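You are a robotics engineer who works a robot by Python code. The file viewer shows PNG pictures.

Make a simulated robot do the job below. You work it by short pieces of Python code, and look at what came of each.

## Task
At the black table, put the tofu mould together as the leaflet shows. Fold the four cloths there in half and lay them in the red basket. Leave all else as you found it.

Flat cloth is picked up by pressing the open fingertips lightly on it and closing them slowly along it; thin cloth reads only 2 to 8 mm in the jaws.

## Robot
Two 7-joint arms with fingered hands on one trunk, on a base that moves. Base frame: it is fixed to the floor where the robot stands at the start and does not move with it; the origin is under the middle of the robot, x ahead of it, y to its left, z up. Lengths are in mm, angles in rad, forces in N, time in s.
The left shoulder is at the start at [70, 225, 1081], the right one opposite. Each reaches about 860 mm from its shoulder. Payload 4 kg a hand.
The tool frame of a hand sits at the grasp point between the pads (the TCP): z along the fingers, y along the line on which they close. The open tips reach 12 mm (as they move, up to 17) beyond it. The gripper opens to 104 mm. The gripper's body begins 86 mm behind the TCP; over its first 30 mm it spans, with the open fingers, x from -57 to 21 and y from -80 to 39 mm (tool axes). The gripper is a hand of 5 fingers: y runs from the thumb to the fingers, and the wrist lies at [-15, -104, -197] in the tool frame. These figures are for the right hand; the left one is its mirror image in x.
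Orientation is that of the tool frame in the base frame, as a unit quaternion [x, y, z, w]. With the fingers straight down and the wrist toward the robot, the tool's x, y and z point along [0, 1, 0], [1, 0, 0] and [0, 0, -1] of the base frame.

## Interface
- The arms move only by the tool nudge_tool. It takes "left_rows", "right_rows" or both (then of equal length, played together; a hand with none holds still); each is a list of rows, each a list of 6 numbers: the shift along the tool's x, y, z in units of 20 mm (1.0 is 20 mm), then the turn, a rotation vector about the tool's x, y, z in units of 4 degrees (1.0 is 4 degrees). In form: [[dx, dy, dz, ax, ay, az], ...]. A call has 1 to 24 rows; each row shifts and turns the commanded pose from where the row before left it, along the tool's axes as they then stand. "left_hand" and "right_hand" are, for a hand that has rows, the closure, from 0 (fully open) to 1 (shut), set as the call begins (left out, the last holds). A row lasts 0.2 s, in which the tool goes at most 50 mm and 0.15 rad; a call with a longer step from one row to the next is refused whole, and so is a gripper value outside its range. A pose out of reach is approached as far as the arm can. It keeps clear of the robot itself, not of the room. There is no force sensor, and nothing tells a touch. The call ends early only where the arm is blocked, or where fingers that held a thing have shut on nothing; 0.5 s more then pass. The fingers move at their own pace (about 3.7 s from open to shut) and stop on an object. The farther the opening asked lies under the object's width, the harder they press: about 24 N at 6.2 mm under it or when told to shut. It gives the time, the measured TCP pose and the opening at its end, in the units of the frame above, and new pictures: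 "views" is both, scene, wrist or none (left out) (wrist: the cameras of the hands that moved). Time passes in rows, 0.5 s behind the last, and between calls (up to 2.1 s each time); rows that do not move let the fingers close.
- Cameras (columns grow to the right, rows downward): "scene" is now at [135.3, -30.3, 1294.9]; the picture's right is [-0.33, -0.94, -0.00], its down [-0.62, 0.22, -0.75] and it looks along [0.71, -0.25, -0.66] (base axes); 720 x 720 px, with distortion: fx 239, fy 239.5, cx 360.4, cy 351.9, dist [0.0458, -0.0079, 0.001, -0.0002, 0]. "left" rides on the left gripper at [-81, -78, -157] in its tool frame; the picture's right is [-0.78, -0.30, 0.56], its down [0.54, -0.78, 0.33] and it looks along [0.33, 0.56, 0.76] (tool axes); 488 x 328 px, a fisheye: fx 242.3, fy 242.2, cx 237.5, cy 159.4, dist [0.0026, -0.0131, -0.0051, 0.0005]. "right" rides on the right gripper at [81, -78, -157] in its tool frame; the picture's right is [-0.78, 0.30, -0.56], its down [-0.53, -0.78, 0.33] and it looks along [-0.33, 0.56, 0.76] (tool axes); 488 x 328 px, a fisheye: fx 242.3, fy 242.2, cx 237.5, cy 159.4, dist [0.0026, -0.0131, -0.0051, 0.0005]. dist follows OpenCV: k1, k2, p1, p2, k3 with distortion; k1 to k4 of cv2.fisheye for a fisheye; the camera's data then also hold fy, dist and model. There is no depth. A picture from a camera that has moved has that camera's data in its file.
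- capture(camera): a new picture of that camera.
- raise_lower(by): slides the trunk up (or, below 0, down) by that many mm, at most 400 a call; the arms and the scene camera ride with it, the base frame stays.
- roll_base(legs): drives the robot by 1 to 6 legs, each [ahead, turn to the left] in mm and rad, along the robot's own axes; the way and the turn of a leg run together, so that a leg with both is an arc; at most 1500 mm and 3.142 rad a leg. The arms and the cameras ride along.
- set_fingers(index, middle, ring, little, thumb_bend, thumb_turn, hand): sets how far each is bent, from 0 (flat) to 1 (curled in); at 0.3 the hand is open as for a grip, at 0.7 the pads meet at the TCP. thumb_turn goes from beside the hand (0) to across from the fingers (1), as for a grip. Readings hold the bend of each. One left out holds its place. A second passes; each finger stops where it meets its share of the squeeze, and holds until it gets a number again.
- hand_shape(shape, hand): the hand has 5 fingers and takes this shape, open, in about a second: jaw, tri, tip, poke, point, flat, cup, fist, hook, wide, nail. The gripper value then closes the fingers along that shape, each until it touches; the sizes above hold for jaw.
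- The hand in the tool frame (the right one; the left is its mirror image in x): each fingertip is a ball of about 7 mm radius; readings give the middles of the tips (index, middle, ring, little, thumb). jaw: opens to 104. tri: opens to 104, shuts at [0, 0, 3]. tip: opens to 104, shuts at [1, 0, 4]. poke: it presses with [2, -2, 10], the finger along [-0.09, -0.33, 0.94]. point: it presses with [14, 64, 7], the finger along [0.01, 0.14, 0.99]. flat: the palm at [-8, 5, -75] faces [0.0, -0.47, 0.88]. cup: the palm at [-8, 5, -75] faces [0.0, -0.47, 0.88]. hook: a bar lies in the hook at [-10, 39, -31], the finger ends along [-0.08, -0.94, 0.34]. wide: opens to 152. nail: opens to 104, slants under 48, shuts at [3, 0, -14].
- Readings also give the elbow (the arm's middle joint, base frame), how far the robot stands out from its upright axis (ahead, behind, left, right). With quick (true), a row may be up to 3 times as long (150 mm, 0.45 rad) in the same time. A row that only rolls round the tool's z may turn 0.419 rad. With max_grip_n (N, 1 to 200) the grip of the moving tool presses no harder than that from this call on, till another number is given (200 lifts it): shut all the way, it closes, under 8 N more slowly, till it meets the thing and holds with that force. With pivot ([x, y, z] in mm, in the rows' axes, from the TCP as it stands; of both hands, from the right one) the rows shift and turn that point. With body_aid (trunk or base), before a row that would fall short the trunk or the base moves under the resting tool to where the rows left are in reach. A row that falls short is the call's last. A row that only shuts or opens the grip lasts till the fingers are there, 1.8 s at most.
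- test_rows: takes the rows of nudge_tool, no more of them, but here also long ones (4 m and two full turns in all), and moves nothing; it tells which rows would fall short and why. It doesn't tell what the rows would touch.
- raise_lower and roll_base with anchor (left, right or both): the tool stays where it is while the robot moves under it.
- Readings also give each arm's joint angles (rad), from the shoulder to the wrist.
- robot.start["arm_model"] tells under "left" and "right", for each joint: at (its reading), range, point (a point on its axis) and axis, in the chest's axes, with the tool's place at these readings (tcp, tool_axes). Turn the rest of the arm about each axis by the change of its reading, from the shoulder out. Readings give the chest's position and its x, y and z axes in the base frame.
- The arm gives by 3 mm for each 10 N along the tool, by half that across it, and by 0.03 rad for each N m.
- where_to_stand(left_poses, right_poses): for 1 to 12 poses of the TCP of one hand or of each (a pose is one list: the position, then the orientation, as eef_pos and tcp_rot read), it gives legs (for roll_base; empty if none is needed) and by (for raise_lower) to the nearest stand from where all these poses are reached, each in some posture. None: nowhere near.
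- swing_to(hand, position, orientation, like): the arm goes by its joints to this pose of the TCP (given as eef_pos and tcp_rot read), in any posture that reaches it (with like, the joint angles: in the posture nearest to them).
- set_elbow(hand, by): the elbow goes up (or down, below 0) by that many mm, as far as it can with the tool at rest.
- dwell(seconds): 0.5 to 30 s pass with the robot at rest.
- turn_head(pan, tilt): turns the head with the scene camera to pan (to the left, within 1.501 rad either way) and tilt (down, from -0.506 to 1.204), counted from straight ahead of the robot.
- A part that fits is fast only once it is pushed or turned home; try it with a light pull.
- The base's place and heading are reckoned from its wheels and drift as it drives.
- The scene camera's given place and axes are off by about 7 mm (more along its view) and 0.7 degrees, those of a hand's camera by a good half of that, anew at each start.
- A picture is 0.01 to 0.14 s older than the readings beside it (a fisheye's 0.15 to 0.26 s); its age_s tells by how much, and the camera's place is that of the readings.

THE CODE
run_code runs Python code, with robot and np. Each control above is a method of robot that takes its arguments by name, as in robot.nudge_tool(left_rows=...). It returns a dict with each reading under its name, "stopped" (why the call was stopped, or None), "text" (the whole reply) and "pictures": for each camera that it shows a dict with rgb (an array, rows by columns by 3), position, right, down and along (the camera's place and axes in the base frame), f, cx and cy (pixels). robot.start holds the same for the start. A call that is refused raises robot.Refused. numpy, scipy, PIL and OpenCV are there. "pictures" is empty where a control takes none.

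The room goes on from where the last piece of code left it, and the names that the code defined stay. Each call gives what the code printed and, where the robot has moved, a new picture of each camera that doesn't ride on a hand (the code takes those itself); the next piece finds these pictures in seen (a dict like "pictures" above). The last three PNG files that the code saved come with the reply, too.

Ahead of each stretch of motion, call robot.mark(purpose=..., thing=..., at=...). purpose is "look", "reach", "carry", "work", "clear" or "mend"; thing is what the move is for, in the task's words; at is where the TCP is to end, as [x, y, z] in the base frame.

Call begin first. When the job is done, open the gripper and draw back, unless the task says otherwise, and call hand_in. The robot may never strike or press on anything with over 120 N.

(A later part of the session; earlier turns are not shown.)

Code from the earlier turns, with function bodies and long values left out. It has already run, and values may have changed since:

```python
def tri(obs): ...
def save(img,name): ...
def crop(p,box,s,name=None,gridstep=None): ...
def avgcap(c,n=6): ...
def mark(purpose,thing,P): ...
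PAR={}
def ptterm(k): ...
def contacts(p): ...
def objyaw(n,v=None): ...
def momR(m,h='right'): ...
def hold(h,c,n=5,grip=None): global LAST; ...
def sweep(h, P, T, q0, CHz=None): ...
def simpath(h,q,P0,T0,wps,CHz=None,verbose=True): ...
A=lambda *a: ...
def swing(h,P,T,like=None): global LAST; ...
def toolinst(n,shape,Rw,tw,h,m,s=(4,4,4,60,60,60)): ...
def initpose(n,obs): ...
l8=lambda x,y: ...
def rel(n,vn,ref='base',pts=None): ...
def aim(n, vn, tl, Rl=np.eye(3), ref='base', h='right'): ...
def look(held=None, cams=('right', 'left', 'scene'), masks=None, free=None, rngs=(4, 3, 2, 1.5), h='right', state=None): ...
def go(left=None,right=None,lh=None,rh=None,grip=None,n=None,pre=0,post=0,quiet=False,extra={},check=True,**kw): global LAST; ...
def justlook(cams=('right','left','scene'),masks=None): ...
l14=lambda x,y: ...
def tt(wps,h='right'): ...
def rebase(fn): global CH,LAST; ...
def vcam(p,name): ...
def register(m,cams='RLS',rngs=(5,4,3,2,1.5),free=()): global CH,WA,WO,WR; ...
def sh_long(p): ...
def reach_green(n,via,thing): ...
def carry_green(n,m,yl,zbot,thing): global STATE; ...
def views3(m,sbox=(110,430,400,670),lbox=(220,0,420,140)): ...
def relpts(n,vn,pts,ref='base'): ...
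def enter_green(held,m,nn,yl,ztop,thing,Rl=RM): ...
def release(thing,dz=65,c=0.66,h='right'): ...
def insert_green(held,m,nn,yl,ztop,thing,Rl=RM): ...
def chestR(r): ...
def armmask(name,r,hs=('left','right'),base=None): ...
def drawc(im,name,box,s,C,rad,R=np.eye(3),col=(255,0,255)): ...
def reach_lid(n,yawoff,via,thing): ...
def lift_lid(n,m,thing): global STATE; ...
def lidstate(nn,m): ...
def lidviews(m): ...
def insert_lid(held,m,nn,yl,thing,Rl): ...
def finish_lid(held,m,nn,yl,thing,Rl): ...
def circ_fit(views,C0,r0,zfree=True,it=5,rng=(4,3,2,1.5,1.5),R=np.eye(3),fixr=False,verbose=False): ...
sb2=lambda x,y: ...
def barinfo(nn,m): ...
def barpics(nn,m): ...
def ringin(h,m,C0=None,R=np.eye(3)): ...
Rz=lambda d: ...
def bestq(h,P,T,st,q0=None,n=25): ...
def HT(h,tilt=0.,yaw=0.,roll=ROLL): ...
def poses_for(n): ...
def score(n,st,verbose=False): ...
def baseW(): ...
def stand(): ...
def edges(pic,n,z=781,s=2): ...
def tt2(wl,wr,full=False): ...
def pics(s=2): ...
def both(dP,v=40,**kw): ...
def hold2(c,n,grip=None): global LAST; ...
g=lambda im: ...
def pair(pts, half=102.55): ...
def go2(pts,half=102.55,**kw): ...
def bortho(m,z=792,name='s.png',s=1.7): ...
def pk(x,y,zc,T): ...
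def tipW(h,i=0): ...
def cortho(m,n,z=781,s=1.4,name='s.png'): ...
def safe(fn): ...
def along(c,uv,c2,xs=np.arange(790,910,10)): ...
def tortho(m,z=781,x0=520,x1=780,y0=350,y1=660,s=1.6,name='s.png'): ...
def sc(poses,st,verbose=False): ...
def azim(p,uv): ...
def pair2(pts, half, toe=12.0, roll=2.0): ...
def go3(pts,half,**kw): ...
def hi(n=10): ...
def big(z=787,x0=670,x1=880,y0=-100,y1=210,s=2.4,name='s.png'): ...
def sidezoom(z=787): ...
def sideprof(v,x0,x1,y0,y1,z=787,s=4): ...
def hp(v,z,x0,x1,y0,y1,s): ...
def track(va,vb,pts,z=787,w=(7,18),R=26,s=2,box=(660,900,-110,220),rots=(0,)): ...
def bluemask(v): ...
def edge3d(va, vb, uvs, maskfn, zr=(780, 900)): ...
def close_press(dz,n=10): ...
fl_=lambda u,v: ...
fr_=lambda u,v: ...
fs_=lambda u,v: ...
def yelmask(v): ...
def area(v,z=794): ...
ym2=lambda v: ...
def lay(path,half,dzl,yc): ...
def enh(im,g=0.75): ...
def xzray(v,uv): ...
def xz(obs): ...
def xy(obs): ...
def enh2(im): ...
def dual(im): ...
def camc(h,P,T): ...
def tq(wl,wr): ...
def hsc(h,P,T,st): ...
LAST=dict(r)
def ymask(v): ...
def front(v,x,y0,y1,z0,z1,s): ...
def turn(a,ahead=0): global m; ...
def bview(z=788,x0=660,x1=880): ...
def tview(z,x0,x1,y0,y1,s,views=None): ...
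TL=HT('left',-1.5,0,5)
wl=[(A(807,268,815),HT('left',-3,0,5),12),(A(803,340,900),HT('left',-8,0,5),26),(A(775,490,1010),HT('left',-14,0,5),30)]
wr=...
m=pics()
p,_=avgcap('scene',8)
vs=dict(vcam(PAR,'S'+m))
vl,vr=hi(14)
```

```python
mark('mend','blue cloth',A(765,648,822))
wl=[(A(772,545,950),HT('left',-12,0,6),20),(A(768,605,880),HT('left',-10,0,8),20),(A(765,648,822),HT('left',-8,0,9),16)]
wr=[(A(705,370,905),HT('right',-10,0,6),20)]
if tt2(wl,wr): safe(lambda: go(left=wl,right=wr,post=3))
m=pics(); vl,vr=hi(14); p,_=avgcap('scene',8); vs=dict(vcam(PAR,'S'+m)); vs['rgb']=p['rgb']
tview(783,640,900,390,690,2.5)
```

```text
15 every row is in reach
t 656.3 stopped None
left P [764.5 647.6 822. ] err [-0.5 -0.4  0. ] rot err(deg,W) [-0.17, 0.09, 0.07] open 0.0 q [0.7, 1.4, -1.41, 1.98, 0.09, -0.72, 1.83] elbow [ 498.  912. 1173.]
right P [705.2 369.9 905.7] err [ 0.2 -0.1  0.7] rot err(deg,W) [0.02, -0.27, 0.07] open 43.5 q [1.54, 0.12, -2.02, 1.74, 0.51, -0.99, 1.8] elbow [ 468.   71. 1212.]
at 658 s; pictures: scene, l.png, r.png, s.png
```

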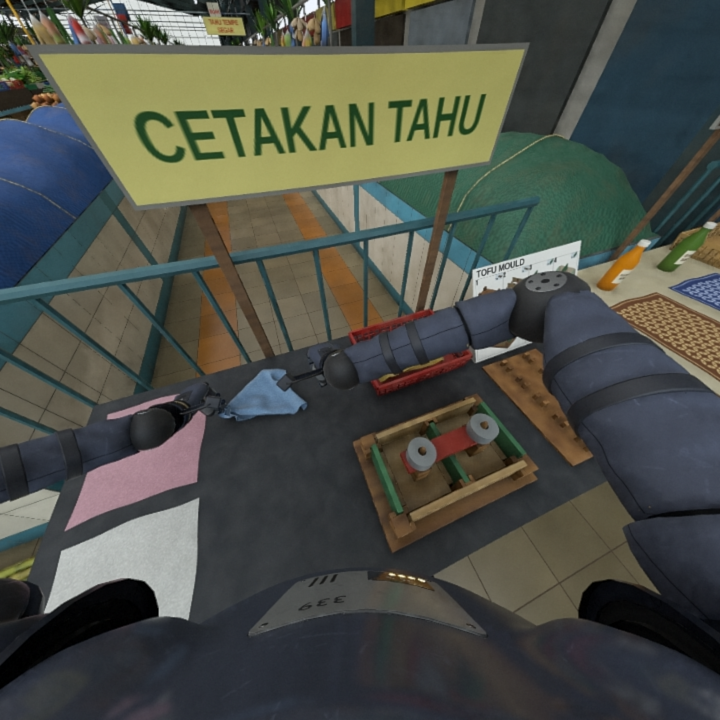

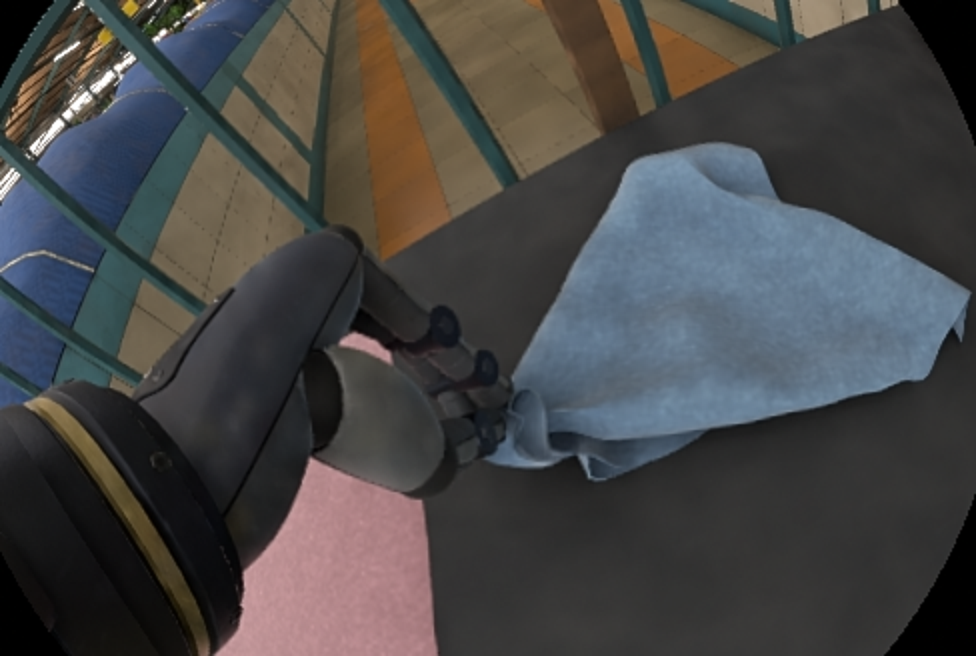

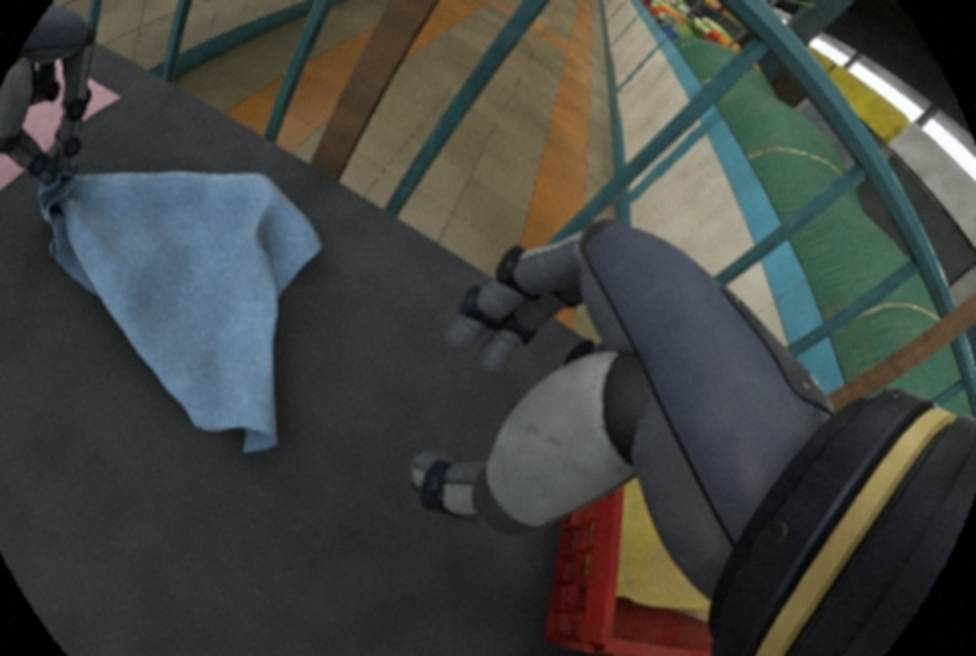

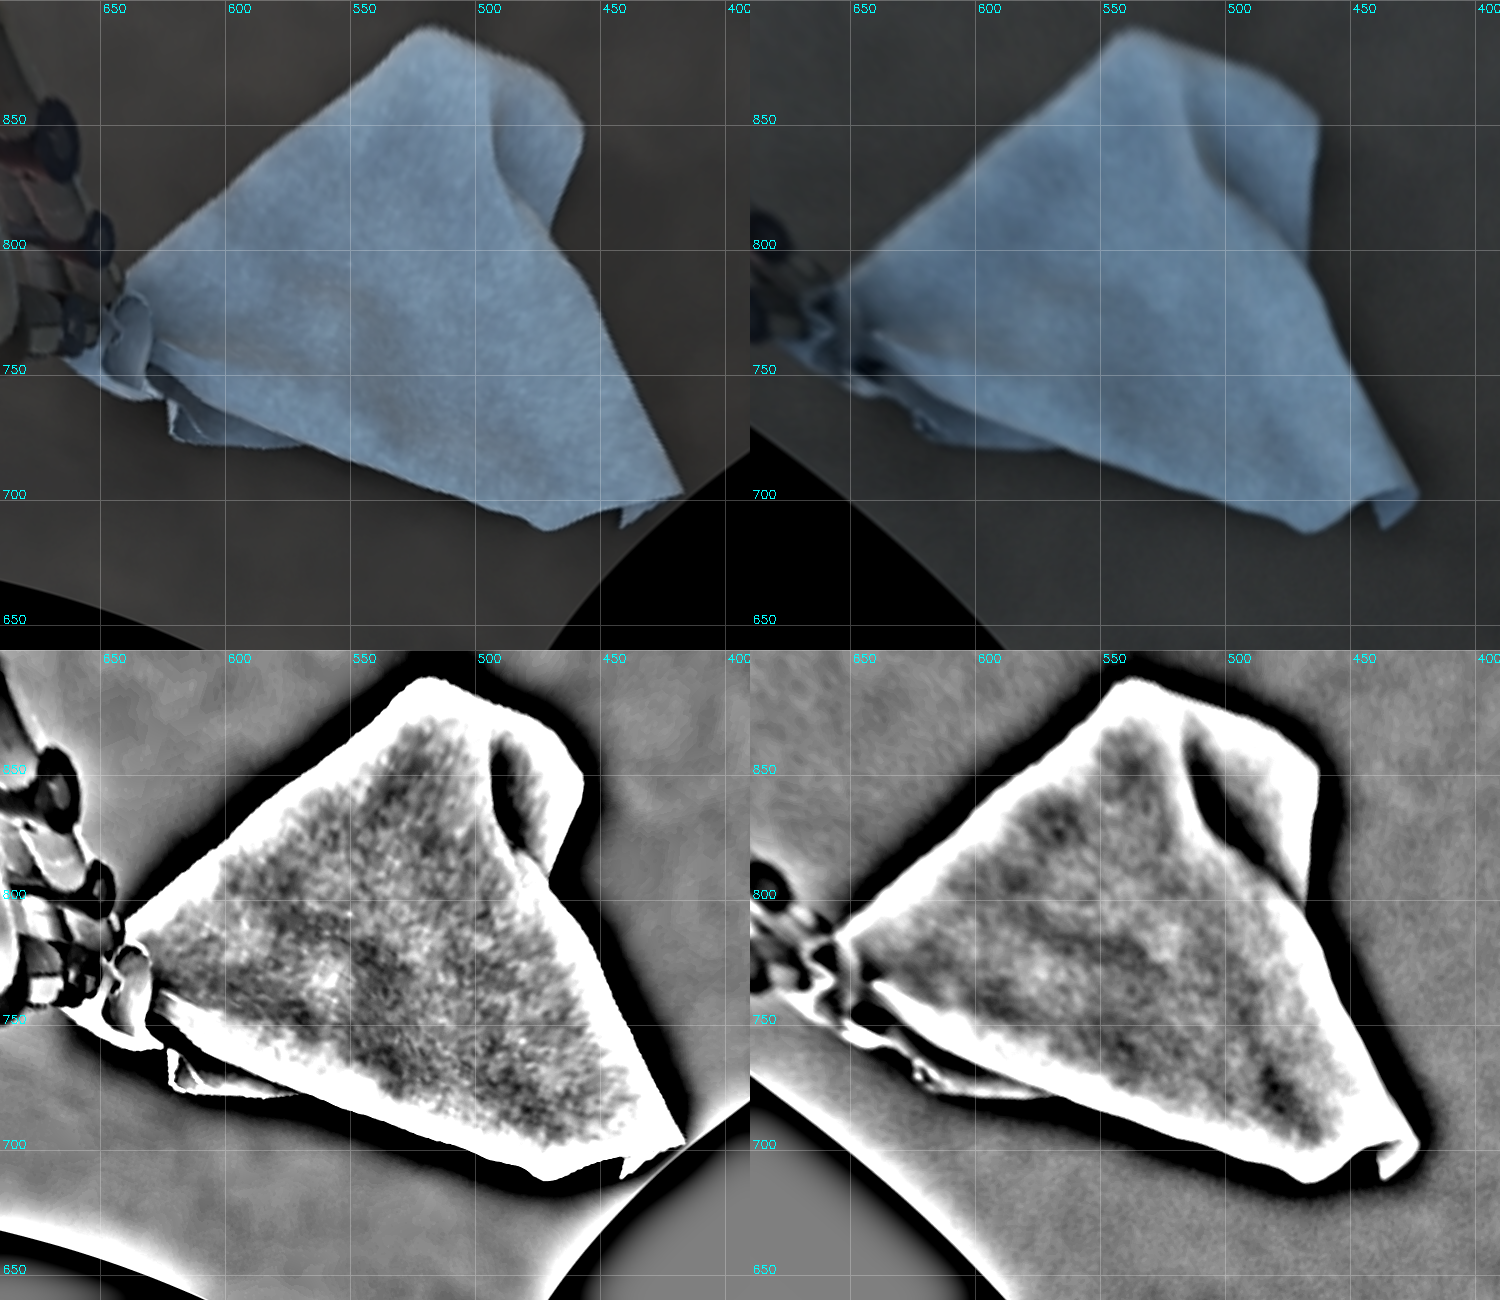

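```python
mark('mend','blue cloth',A(750,660,880))
TL=HT('left',-6,0,8)
safe(lambda: go(left=[(A(765,662,808),TL,8)],post=0))
safe(lambda: go(left=[(A(765,664,815),TL,3),(A(758,664,850),TL,14),(A(735,650,885),HT('left',-8,0,6),18)],lh=0.58,pre=4,post=2))
m=pics(); vl,vr=hi(14)
tview(785,660,860,540,720,3.6)
```

```text
t 659.0 stopped None
left P [764.8 661.3 807.4] err [-0.2 -0.7 -0.6] rot err(deg,W) [-0.13, -0.01, 0.01] open 0.0 q [0.69, 1.4, -1.42, 1.93, 0.13, -0.69, 1.79] elbow [ 499.  910. 1172.]
t 663.0 stopped None
left P [735.4 650.1 884.6] err [ 0.4  0.1 -0.4] rot err(deg,W) [-0.27, 0.06, -0.17] open 42.0 q [0.74, 1.54, -1.36, 2.21, 0.23, -0.86, 1.71] elbow [ 476.  928. 1210.]
at 663 s; pictures: scene, l.png, r.png, s.png
```

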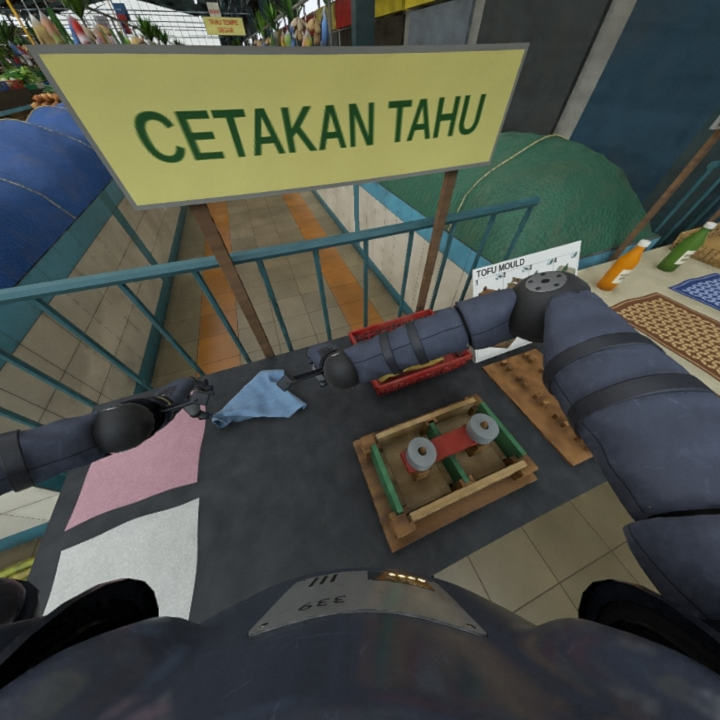

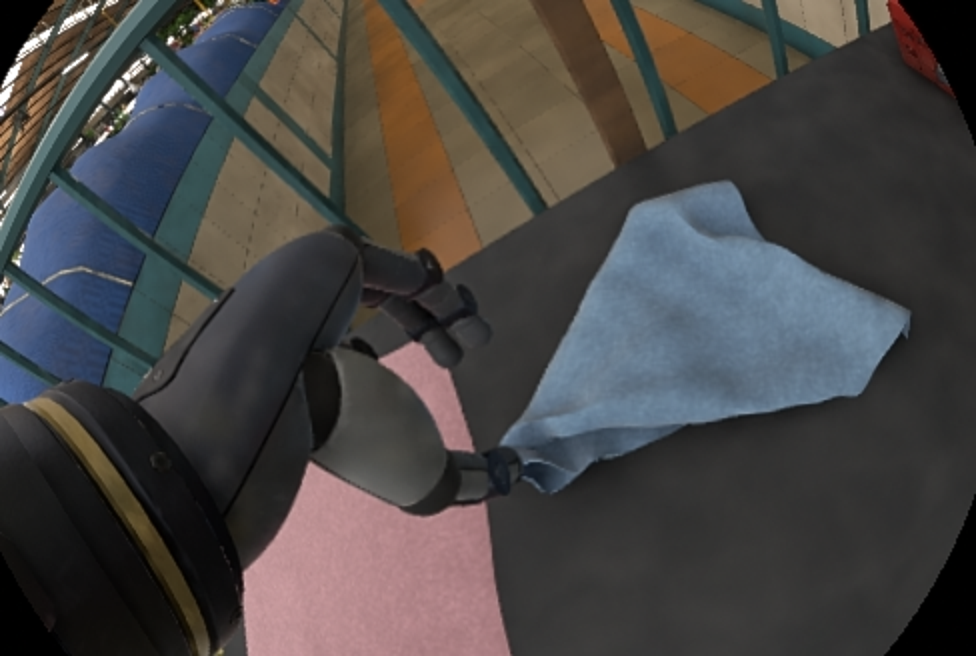

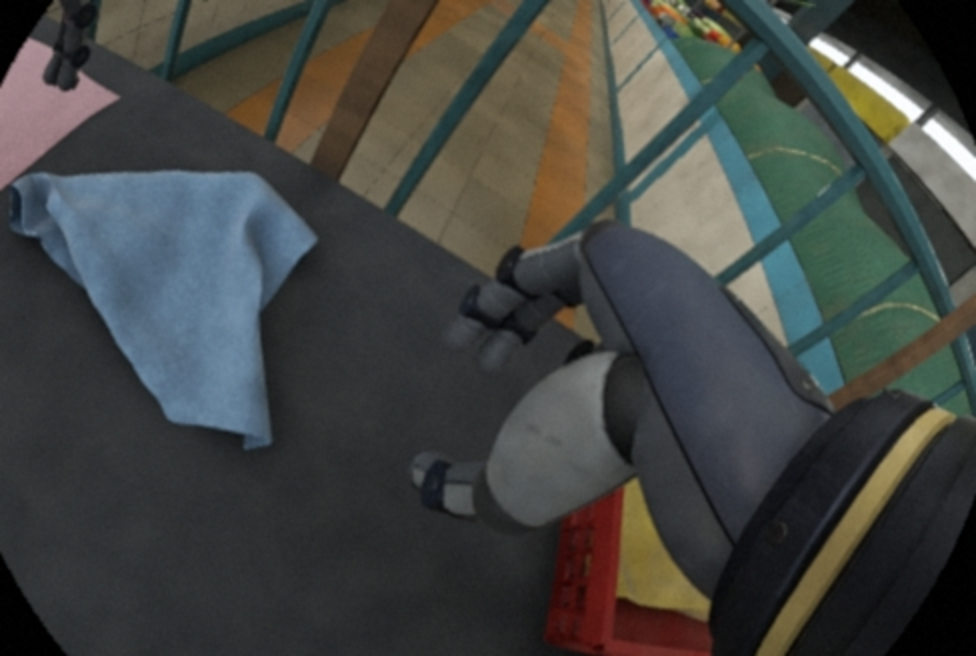

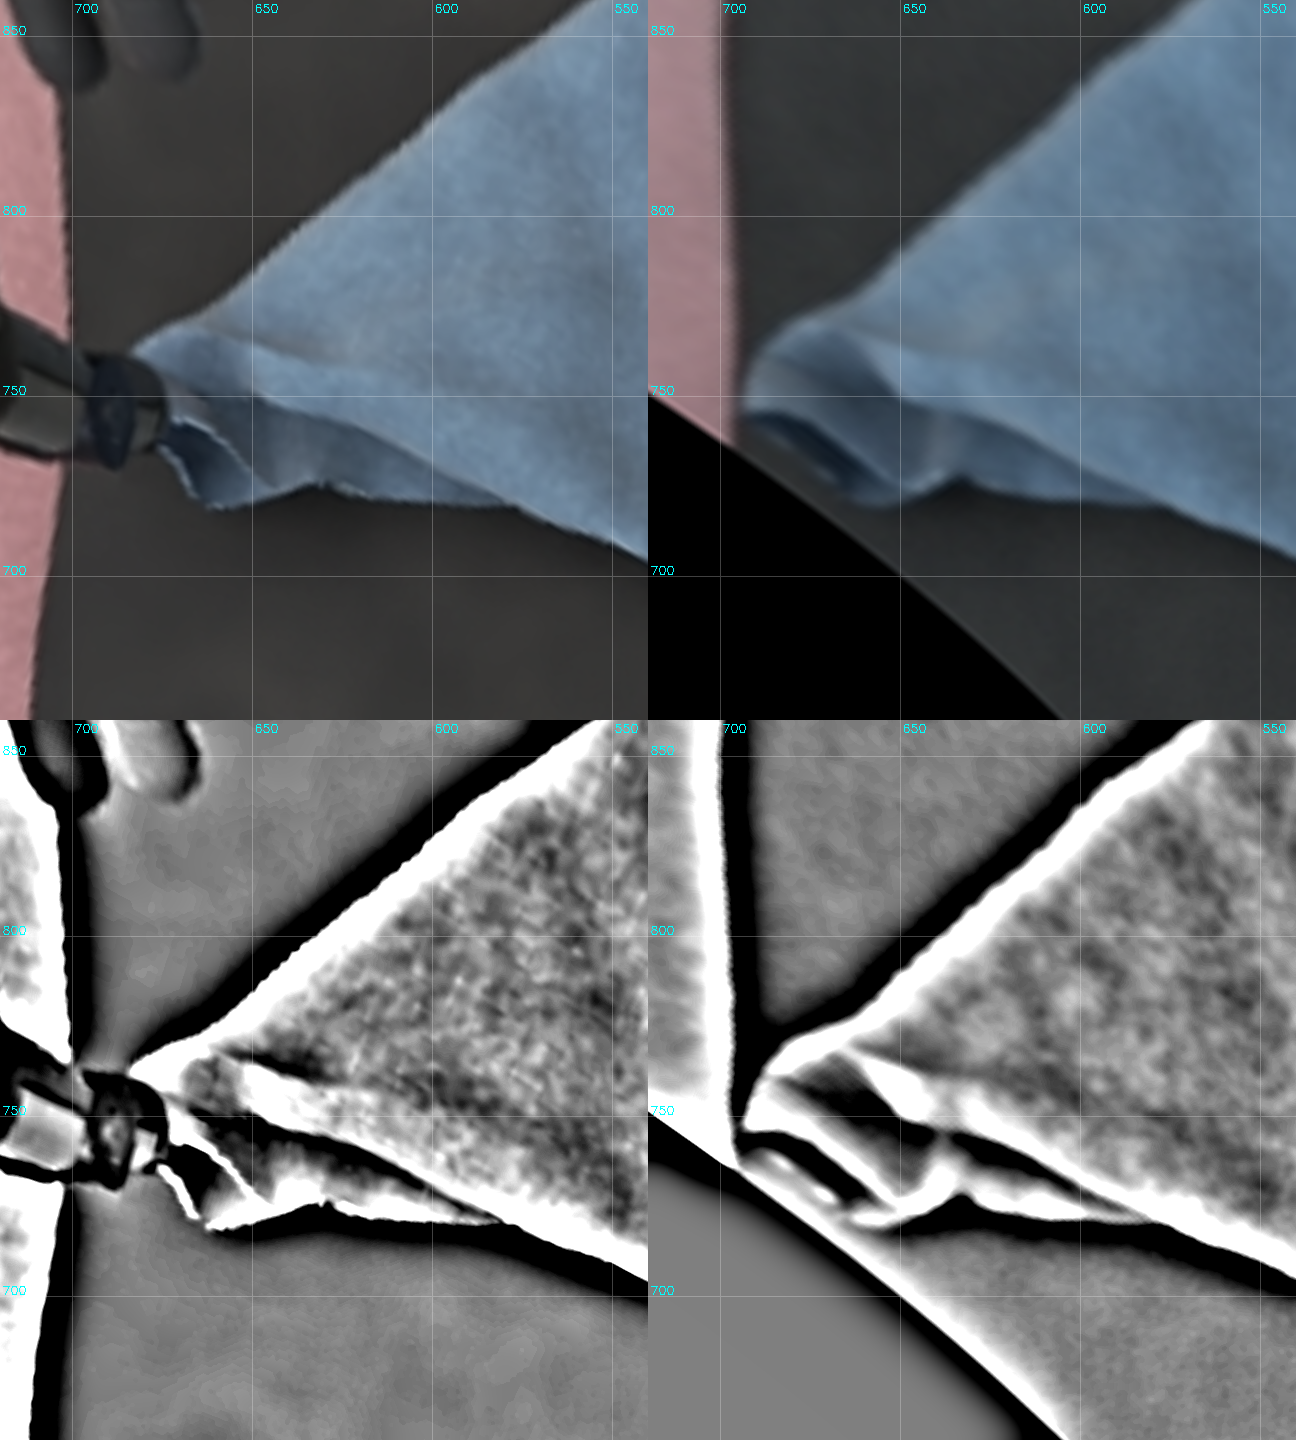

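```python
tview(785,660,800,400,520,5.5)
mark('mend','blue cloth corner',A(732,450,792))
TR=HT('right',-1.5,17,3)
wr=[(A(730,445,850),HT('right',-4,14,4),20),(A(733,450,808),TR,14),(A(733,450,790.5),TR,6)]
wl=[(A(745,655,900),HT('left',-10,-3,7),18)]
tt2(wl,wr)
```

```text
12 every row is in reach
at 663 s; pictures: scene, s.png
```

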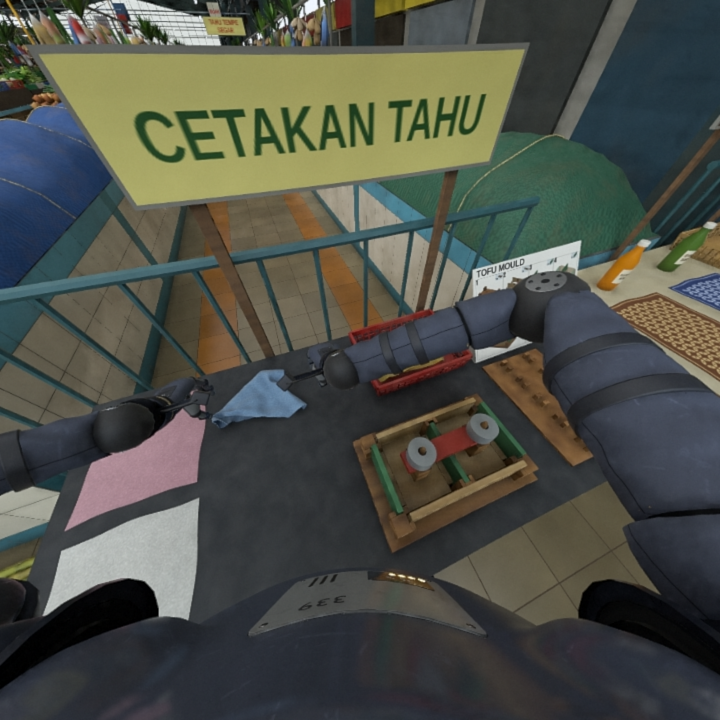

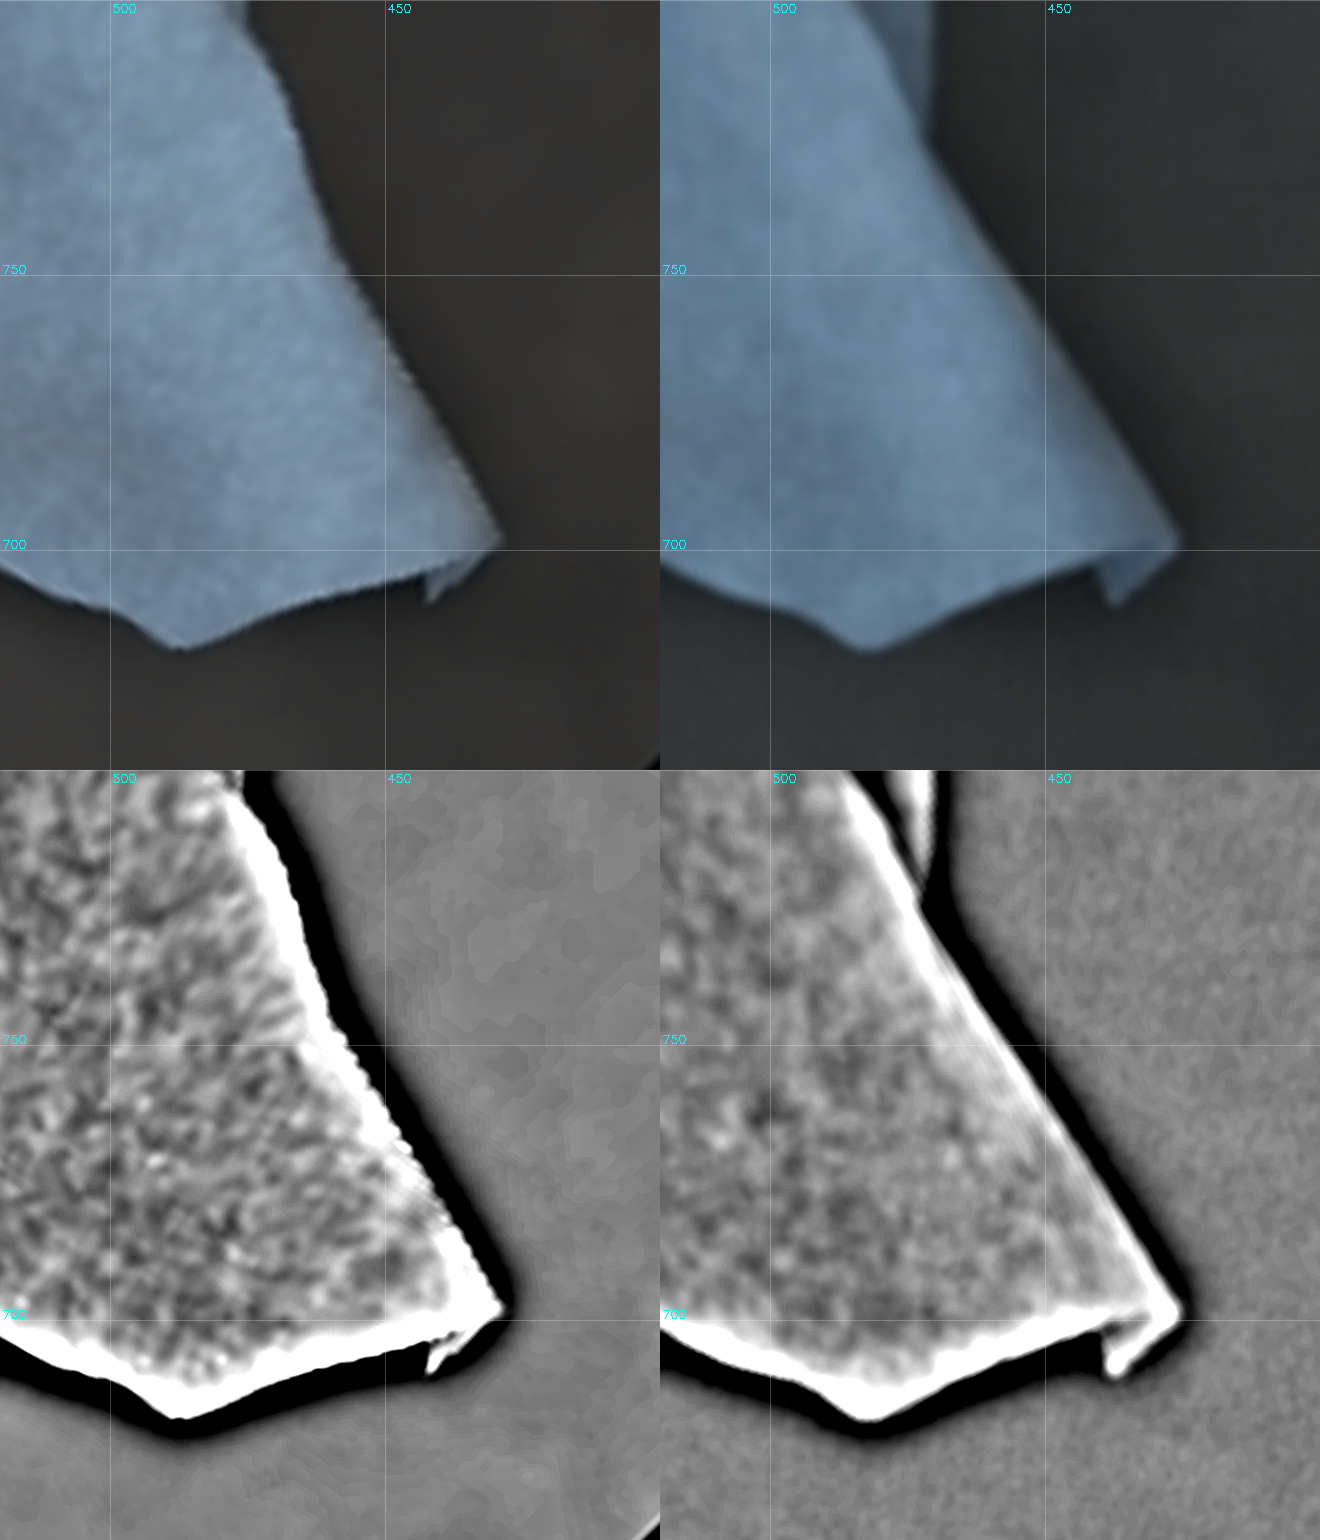

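```python
TR=HT('right',-1.5,27,2)
wr=[(A(725,448,850),HT('right',-4,22,3),20),(A(730,458,808),TR,14),(A(730,458,790.8),TR,6)]
if tt2(wl,wr):
    safe(lambda: go(left=wl,right=wr,post=0))
    print([tipW('right',i).round(1) for i in (0,1,4)])
    safe(lambda: go(right=[(A(730,458,789),TR,5)],rh=1.0,post=9,check=False))
    print(LAST['right_fingertips'])
m=pics(); tortho(m,783,660,900,390,600,2.3)
```

```text
12 every row is in reach
t 665.9 stopped None
left P [745.1 654.1 899.9] err [ 0.1 -0.9 -0.1] rot err(deg,W) [-0.0, 0.3, 0.01] open 42.0 q [0.75, 1.58, -1.35, 2.2, 0.23, -0.77, 1.68] elbow [ 468.  932. 1222.]
right P [730.8 458.1 791.6] err [0.8 0.1 0.8] rot err(deg,W) [-0.03, -0.42, 0.22] open 43.8 q [1.12, -0.11, -1.77, 1.13, 0.76, -0.69, 0.77] elbow [ 461.  157. 1086.]
[array([752.4, 479.4, 788.3]), array([761.3, 463.6, 788.3]), array([705.2, 445. , 787.8])]
t 668.4 stopped None
right P [731.  459.3 791.4] err [1.  1.3 2.4] rot err(deg,W) [-0.03, -0.42, 0.22] open 0.0 q [1.1, -0.11, -1.74, 1.13, 0.75, -0.7, 0.75] elbow [ 459.  158. 1081.]
[[7.6, -3.2, 1.8], [-8.8, 0.8, 3.4], [-25.6, -7.2, -59.0], [-35.7, -7.7, -64.4], [0.2, -8.9, 3.2]]
at 669 s; pictures: scene, l.png, r.png, s.png
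```

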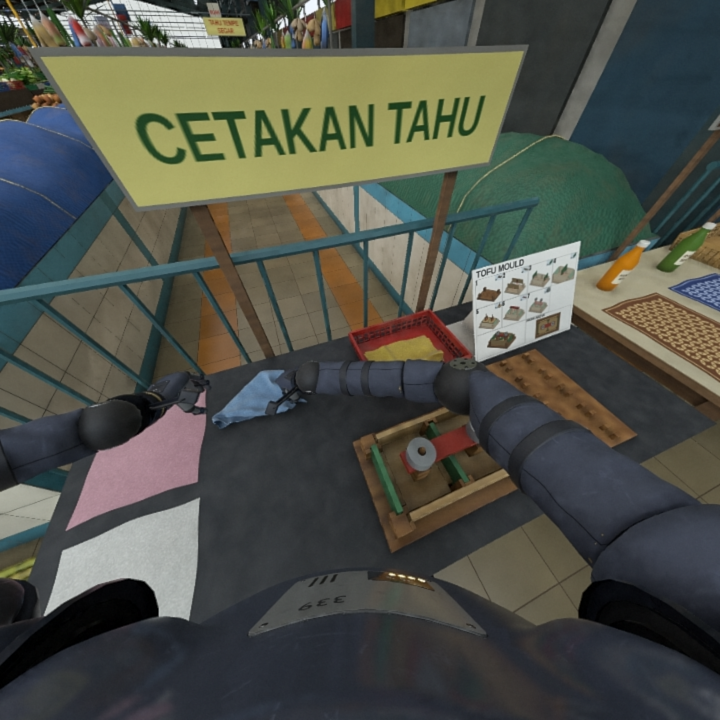

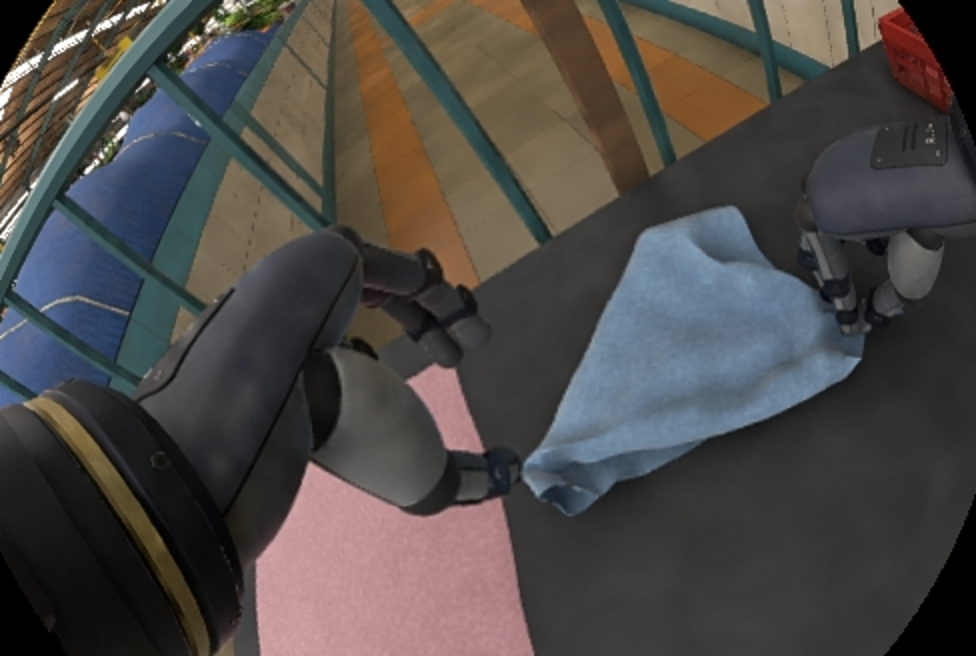

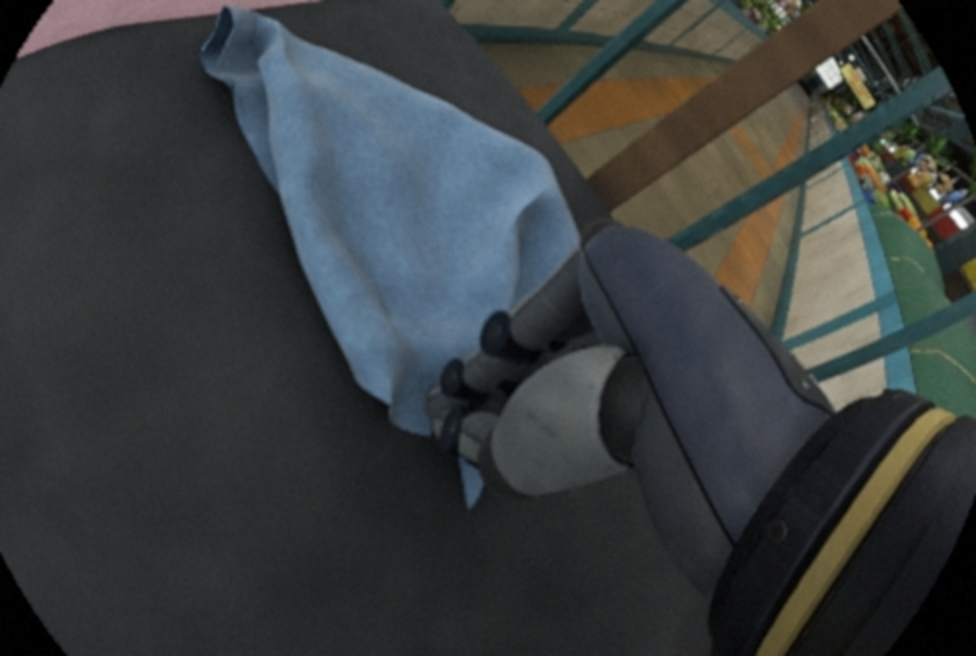

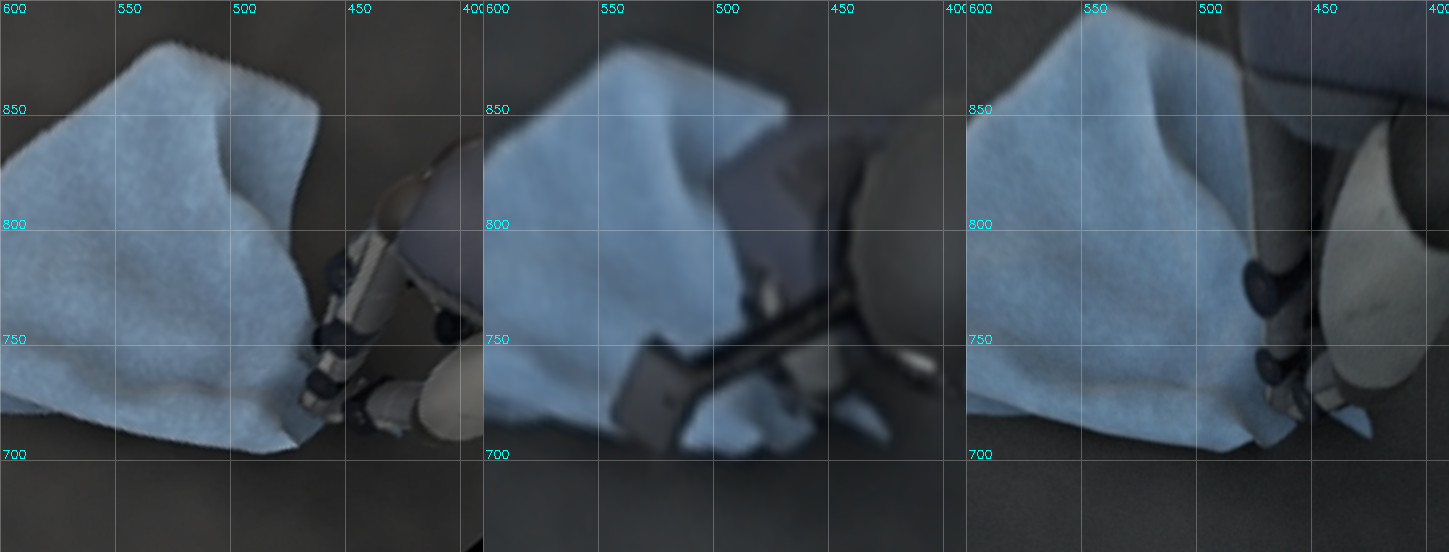

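```python
safe(lambda: go(right=[(A(730,456,812),TR,10),(A(728,445,850),HT('right',-4,18,4),18)],post=2))
print(LAST['right_fingertips'])
m=pics(); vl,vr=hi(10); tview(785,660,820,390,540,4.2)
```

```text
t 670.4 stopped None
right P [729.  445.  850.8] err [1.  0.  0.8] rot err(deg,W) [-0.23, -0.07, 0.07] open 0.0 q [1.06, -0.02, -1.54, 1.36, 0.58, -0.94, 0.88] elbow [ 446.  129. 1069.]
[[7.6, -2.5, 1.7], [-8.8, 0.8, 3.4], [-25.5, -4.8, -64.5], [-37.3, -5.8, -69.8], [0.1, -7.7, 1.9]]
at 670 s; pictures: scene, l.png, r.png, s.png
```

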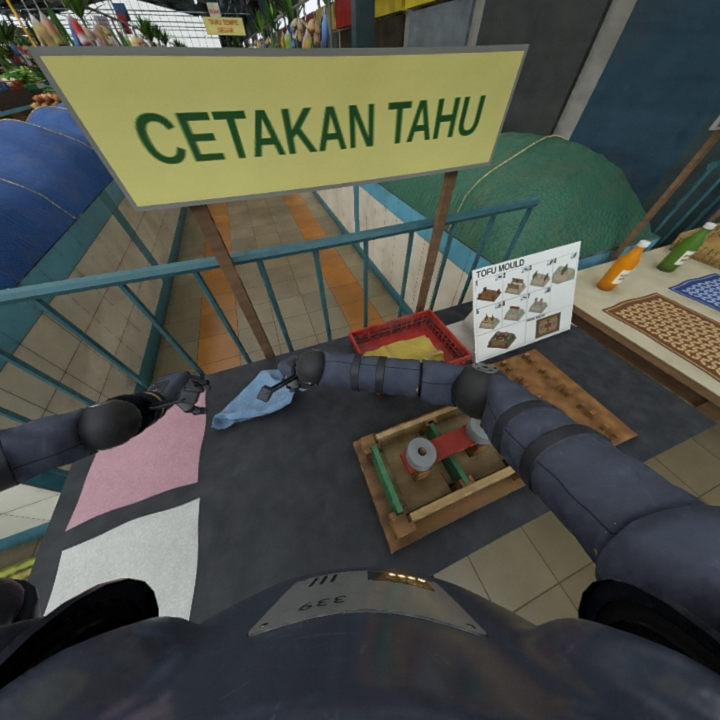

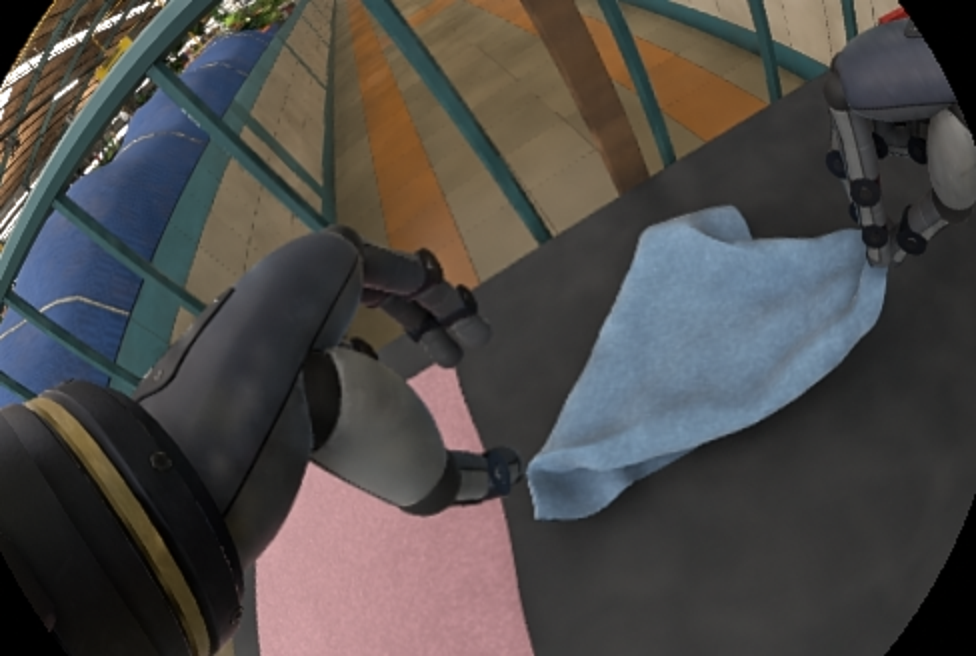

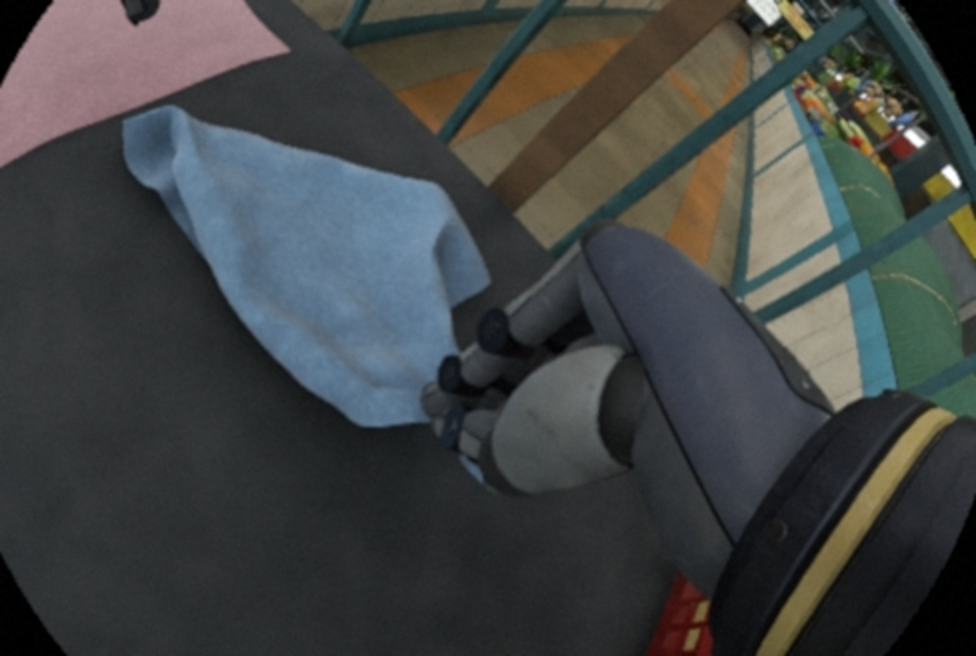

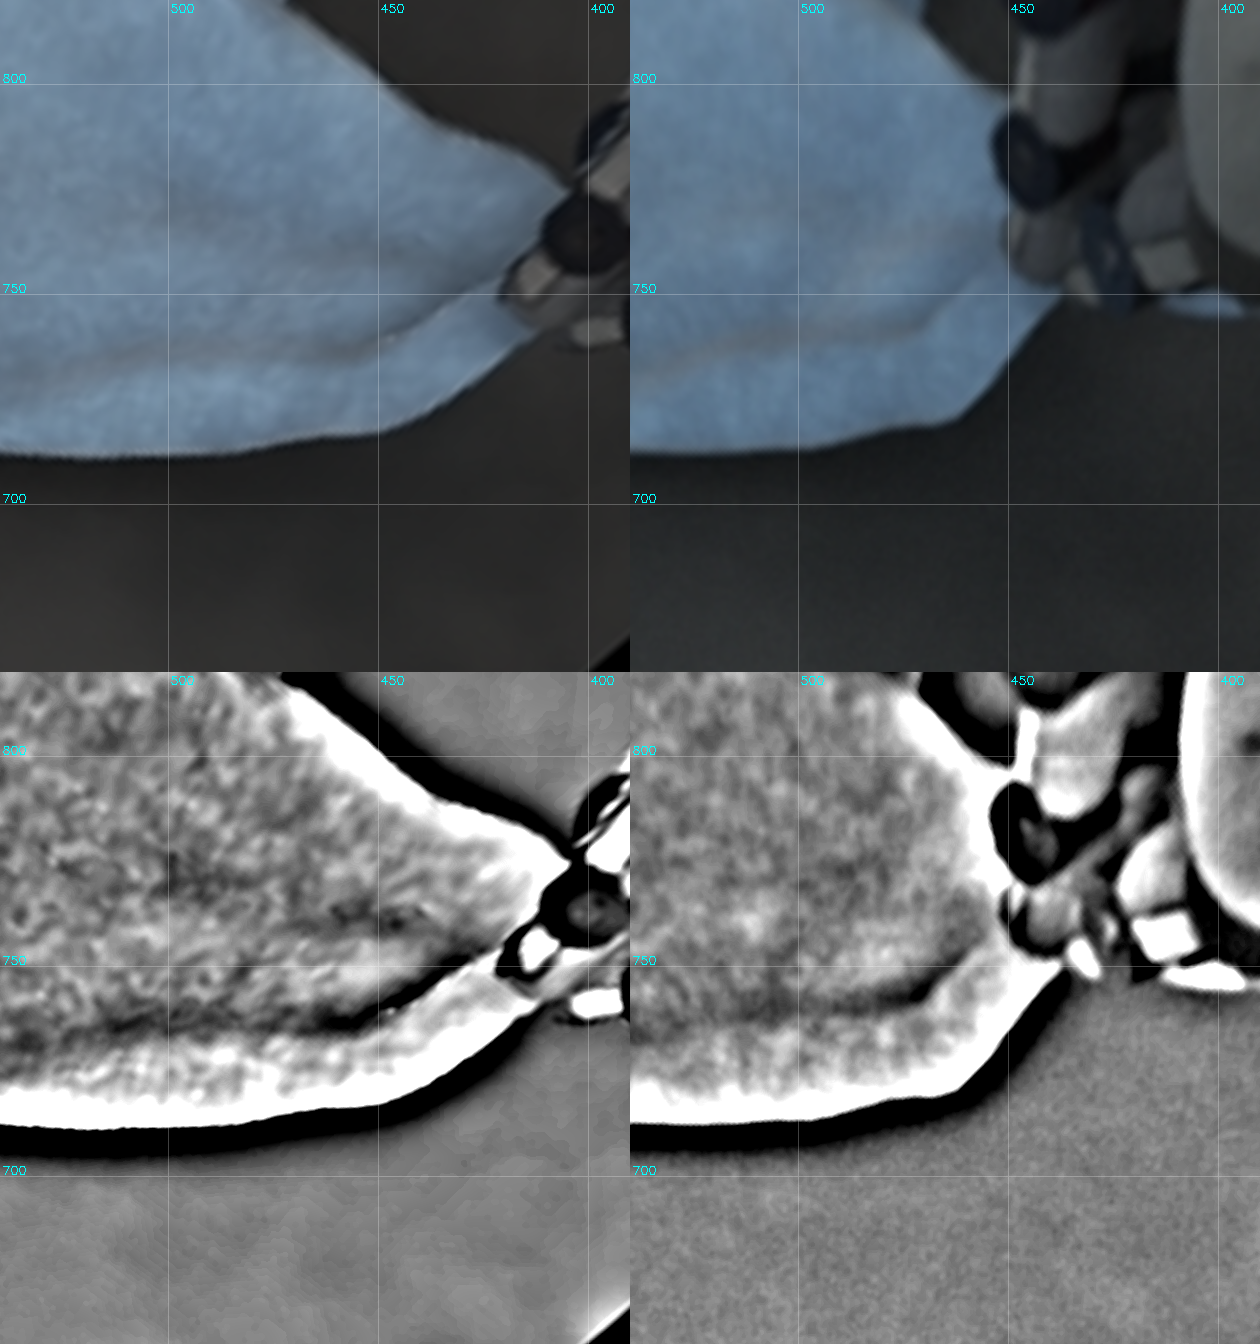

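```python
tview(783,690,810,590,710,5.5)
save(enh(crop(vl,(245,195,345,275),9,gridstep=10),0.8),'l.png')
save(enh(crop(vr,(50,40,130,130),9,gridstep=10),0.8),'r.png')
print('corner',tri([(vl,(267.5,259)),(vr,(61,61))]))
```

```text
corner (array([725.2, 682.2, 792.3]), [array([0.1, 0.2]), array([ 0.2, -0.1])])
at 670 s; pictures: s.png, l.png, r.png
```

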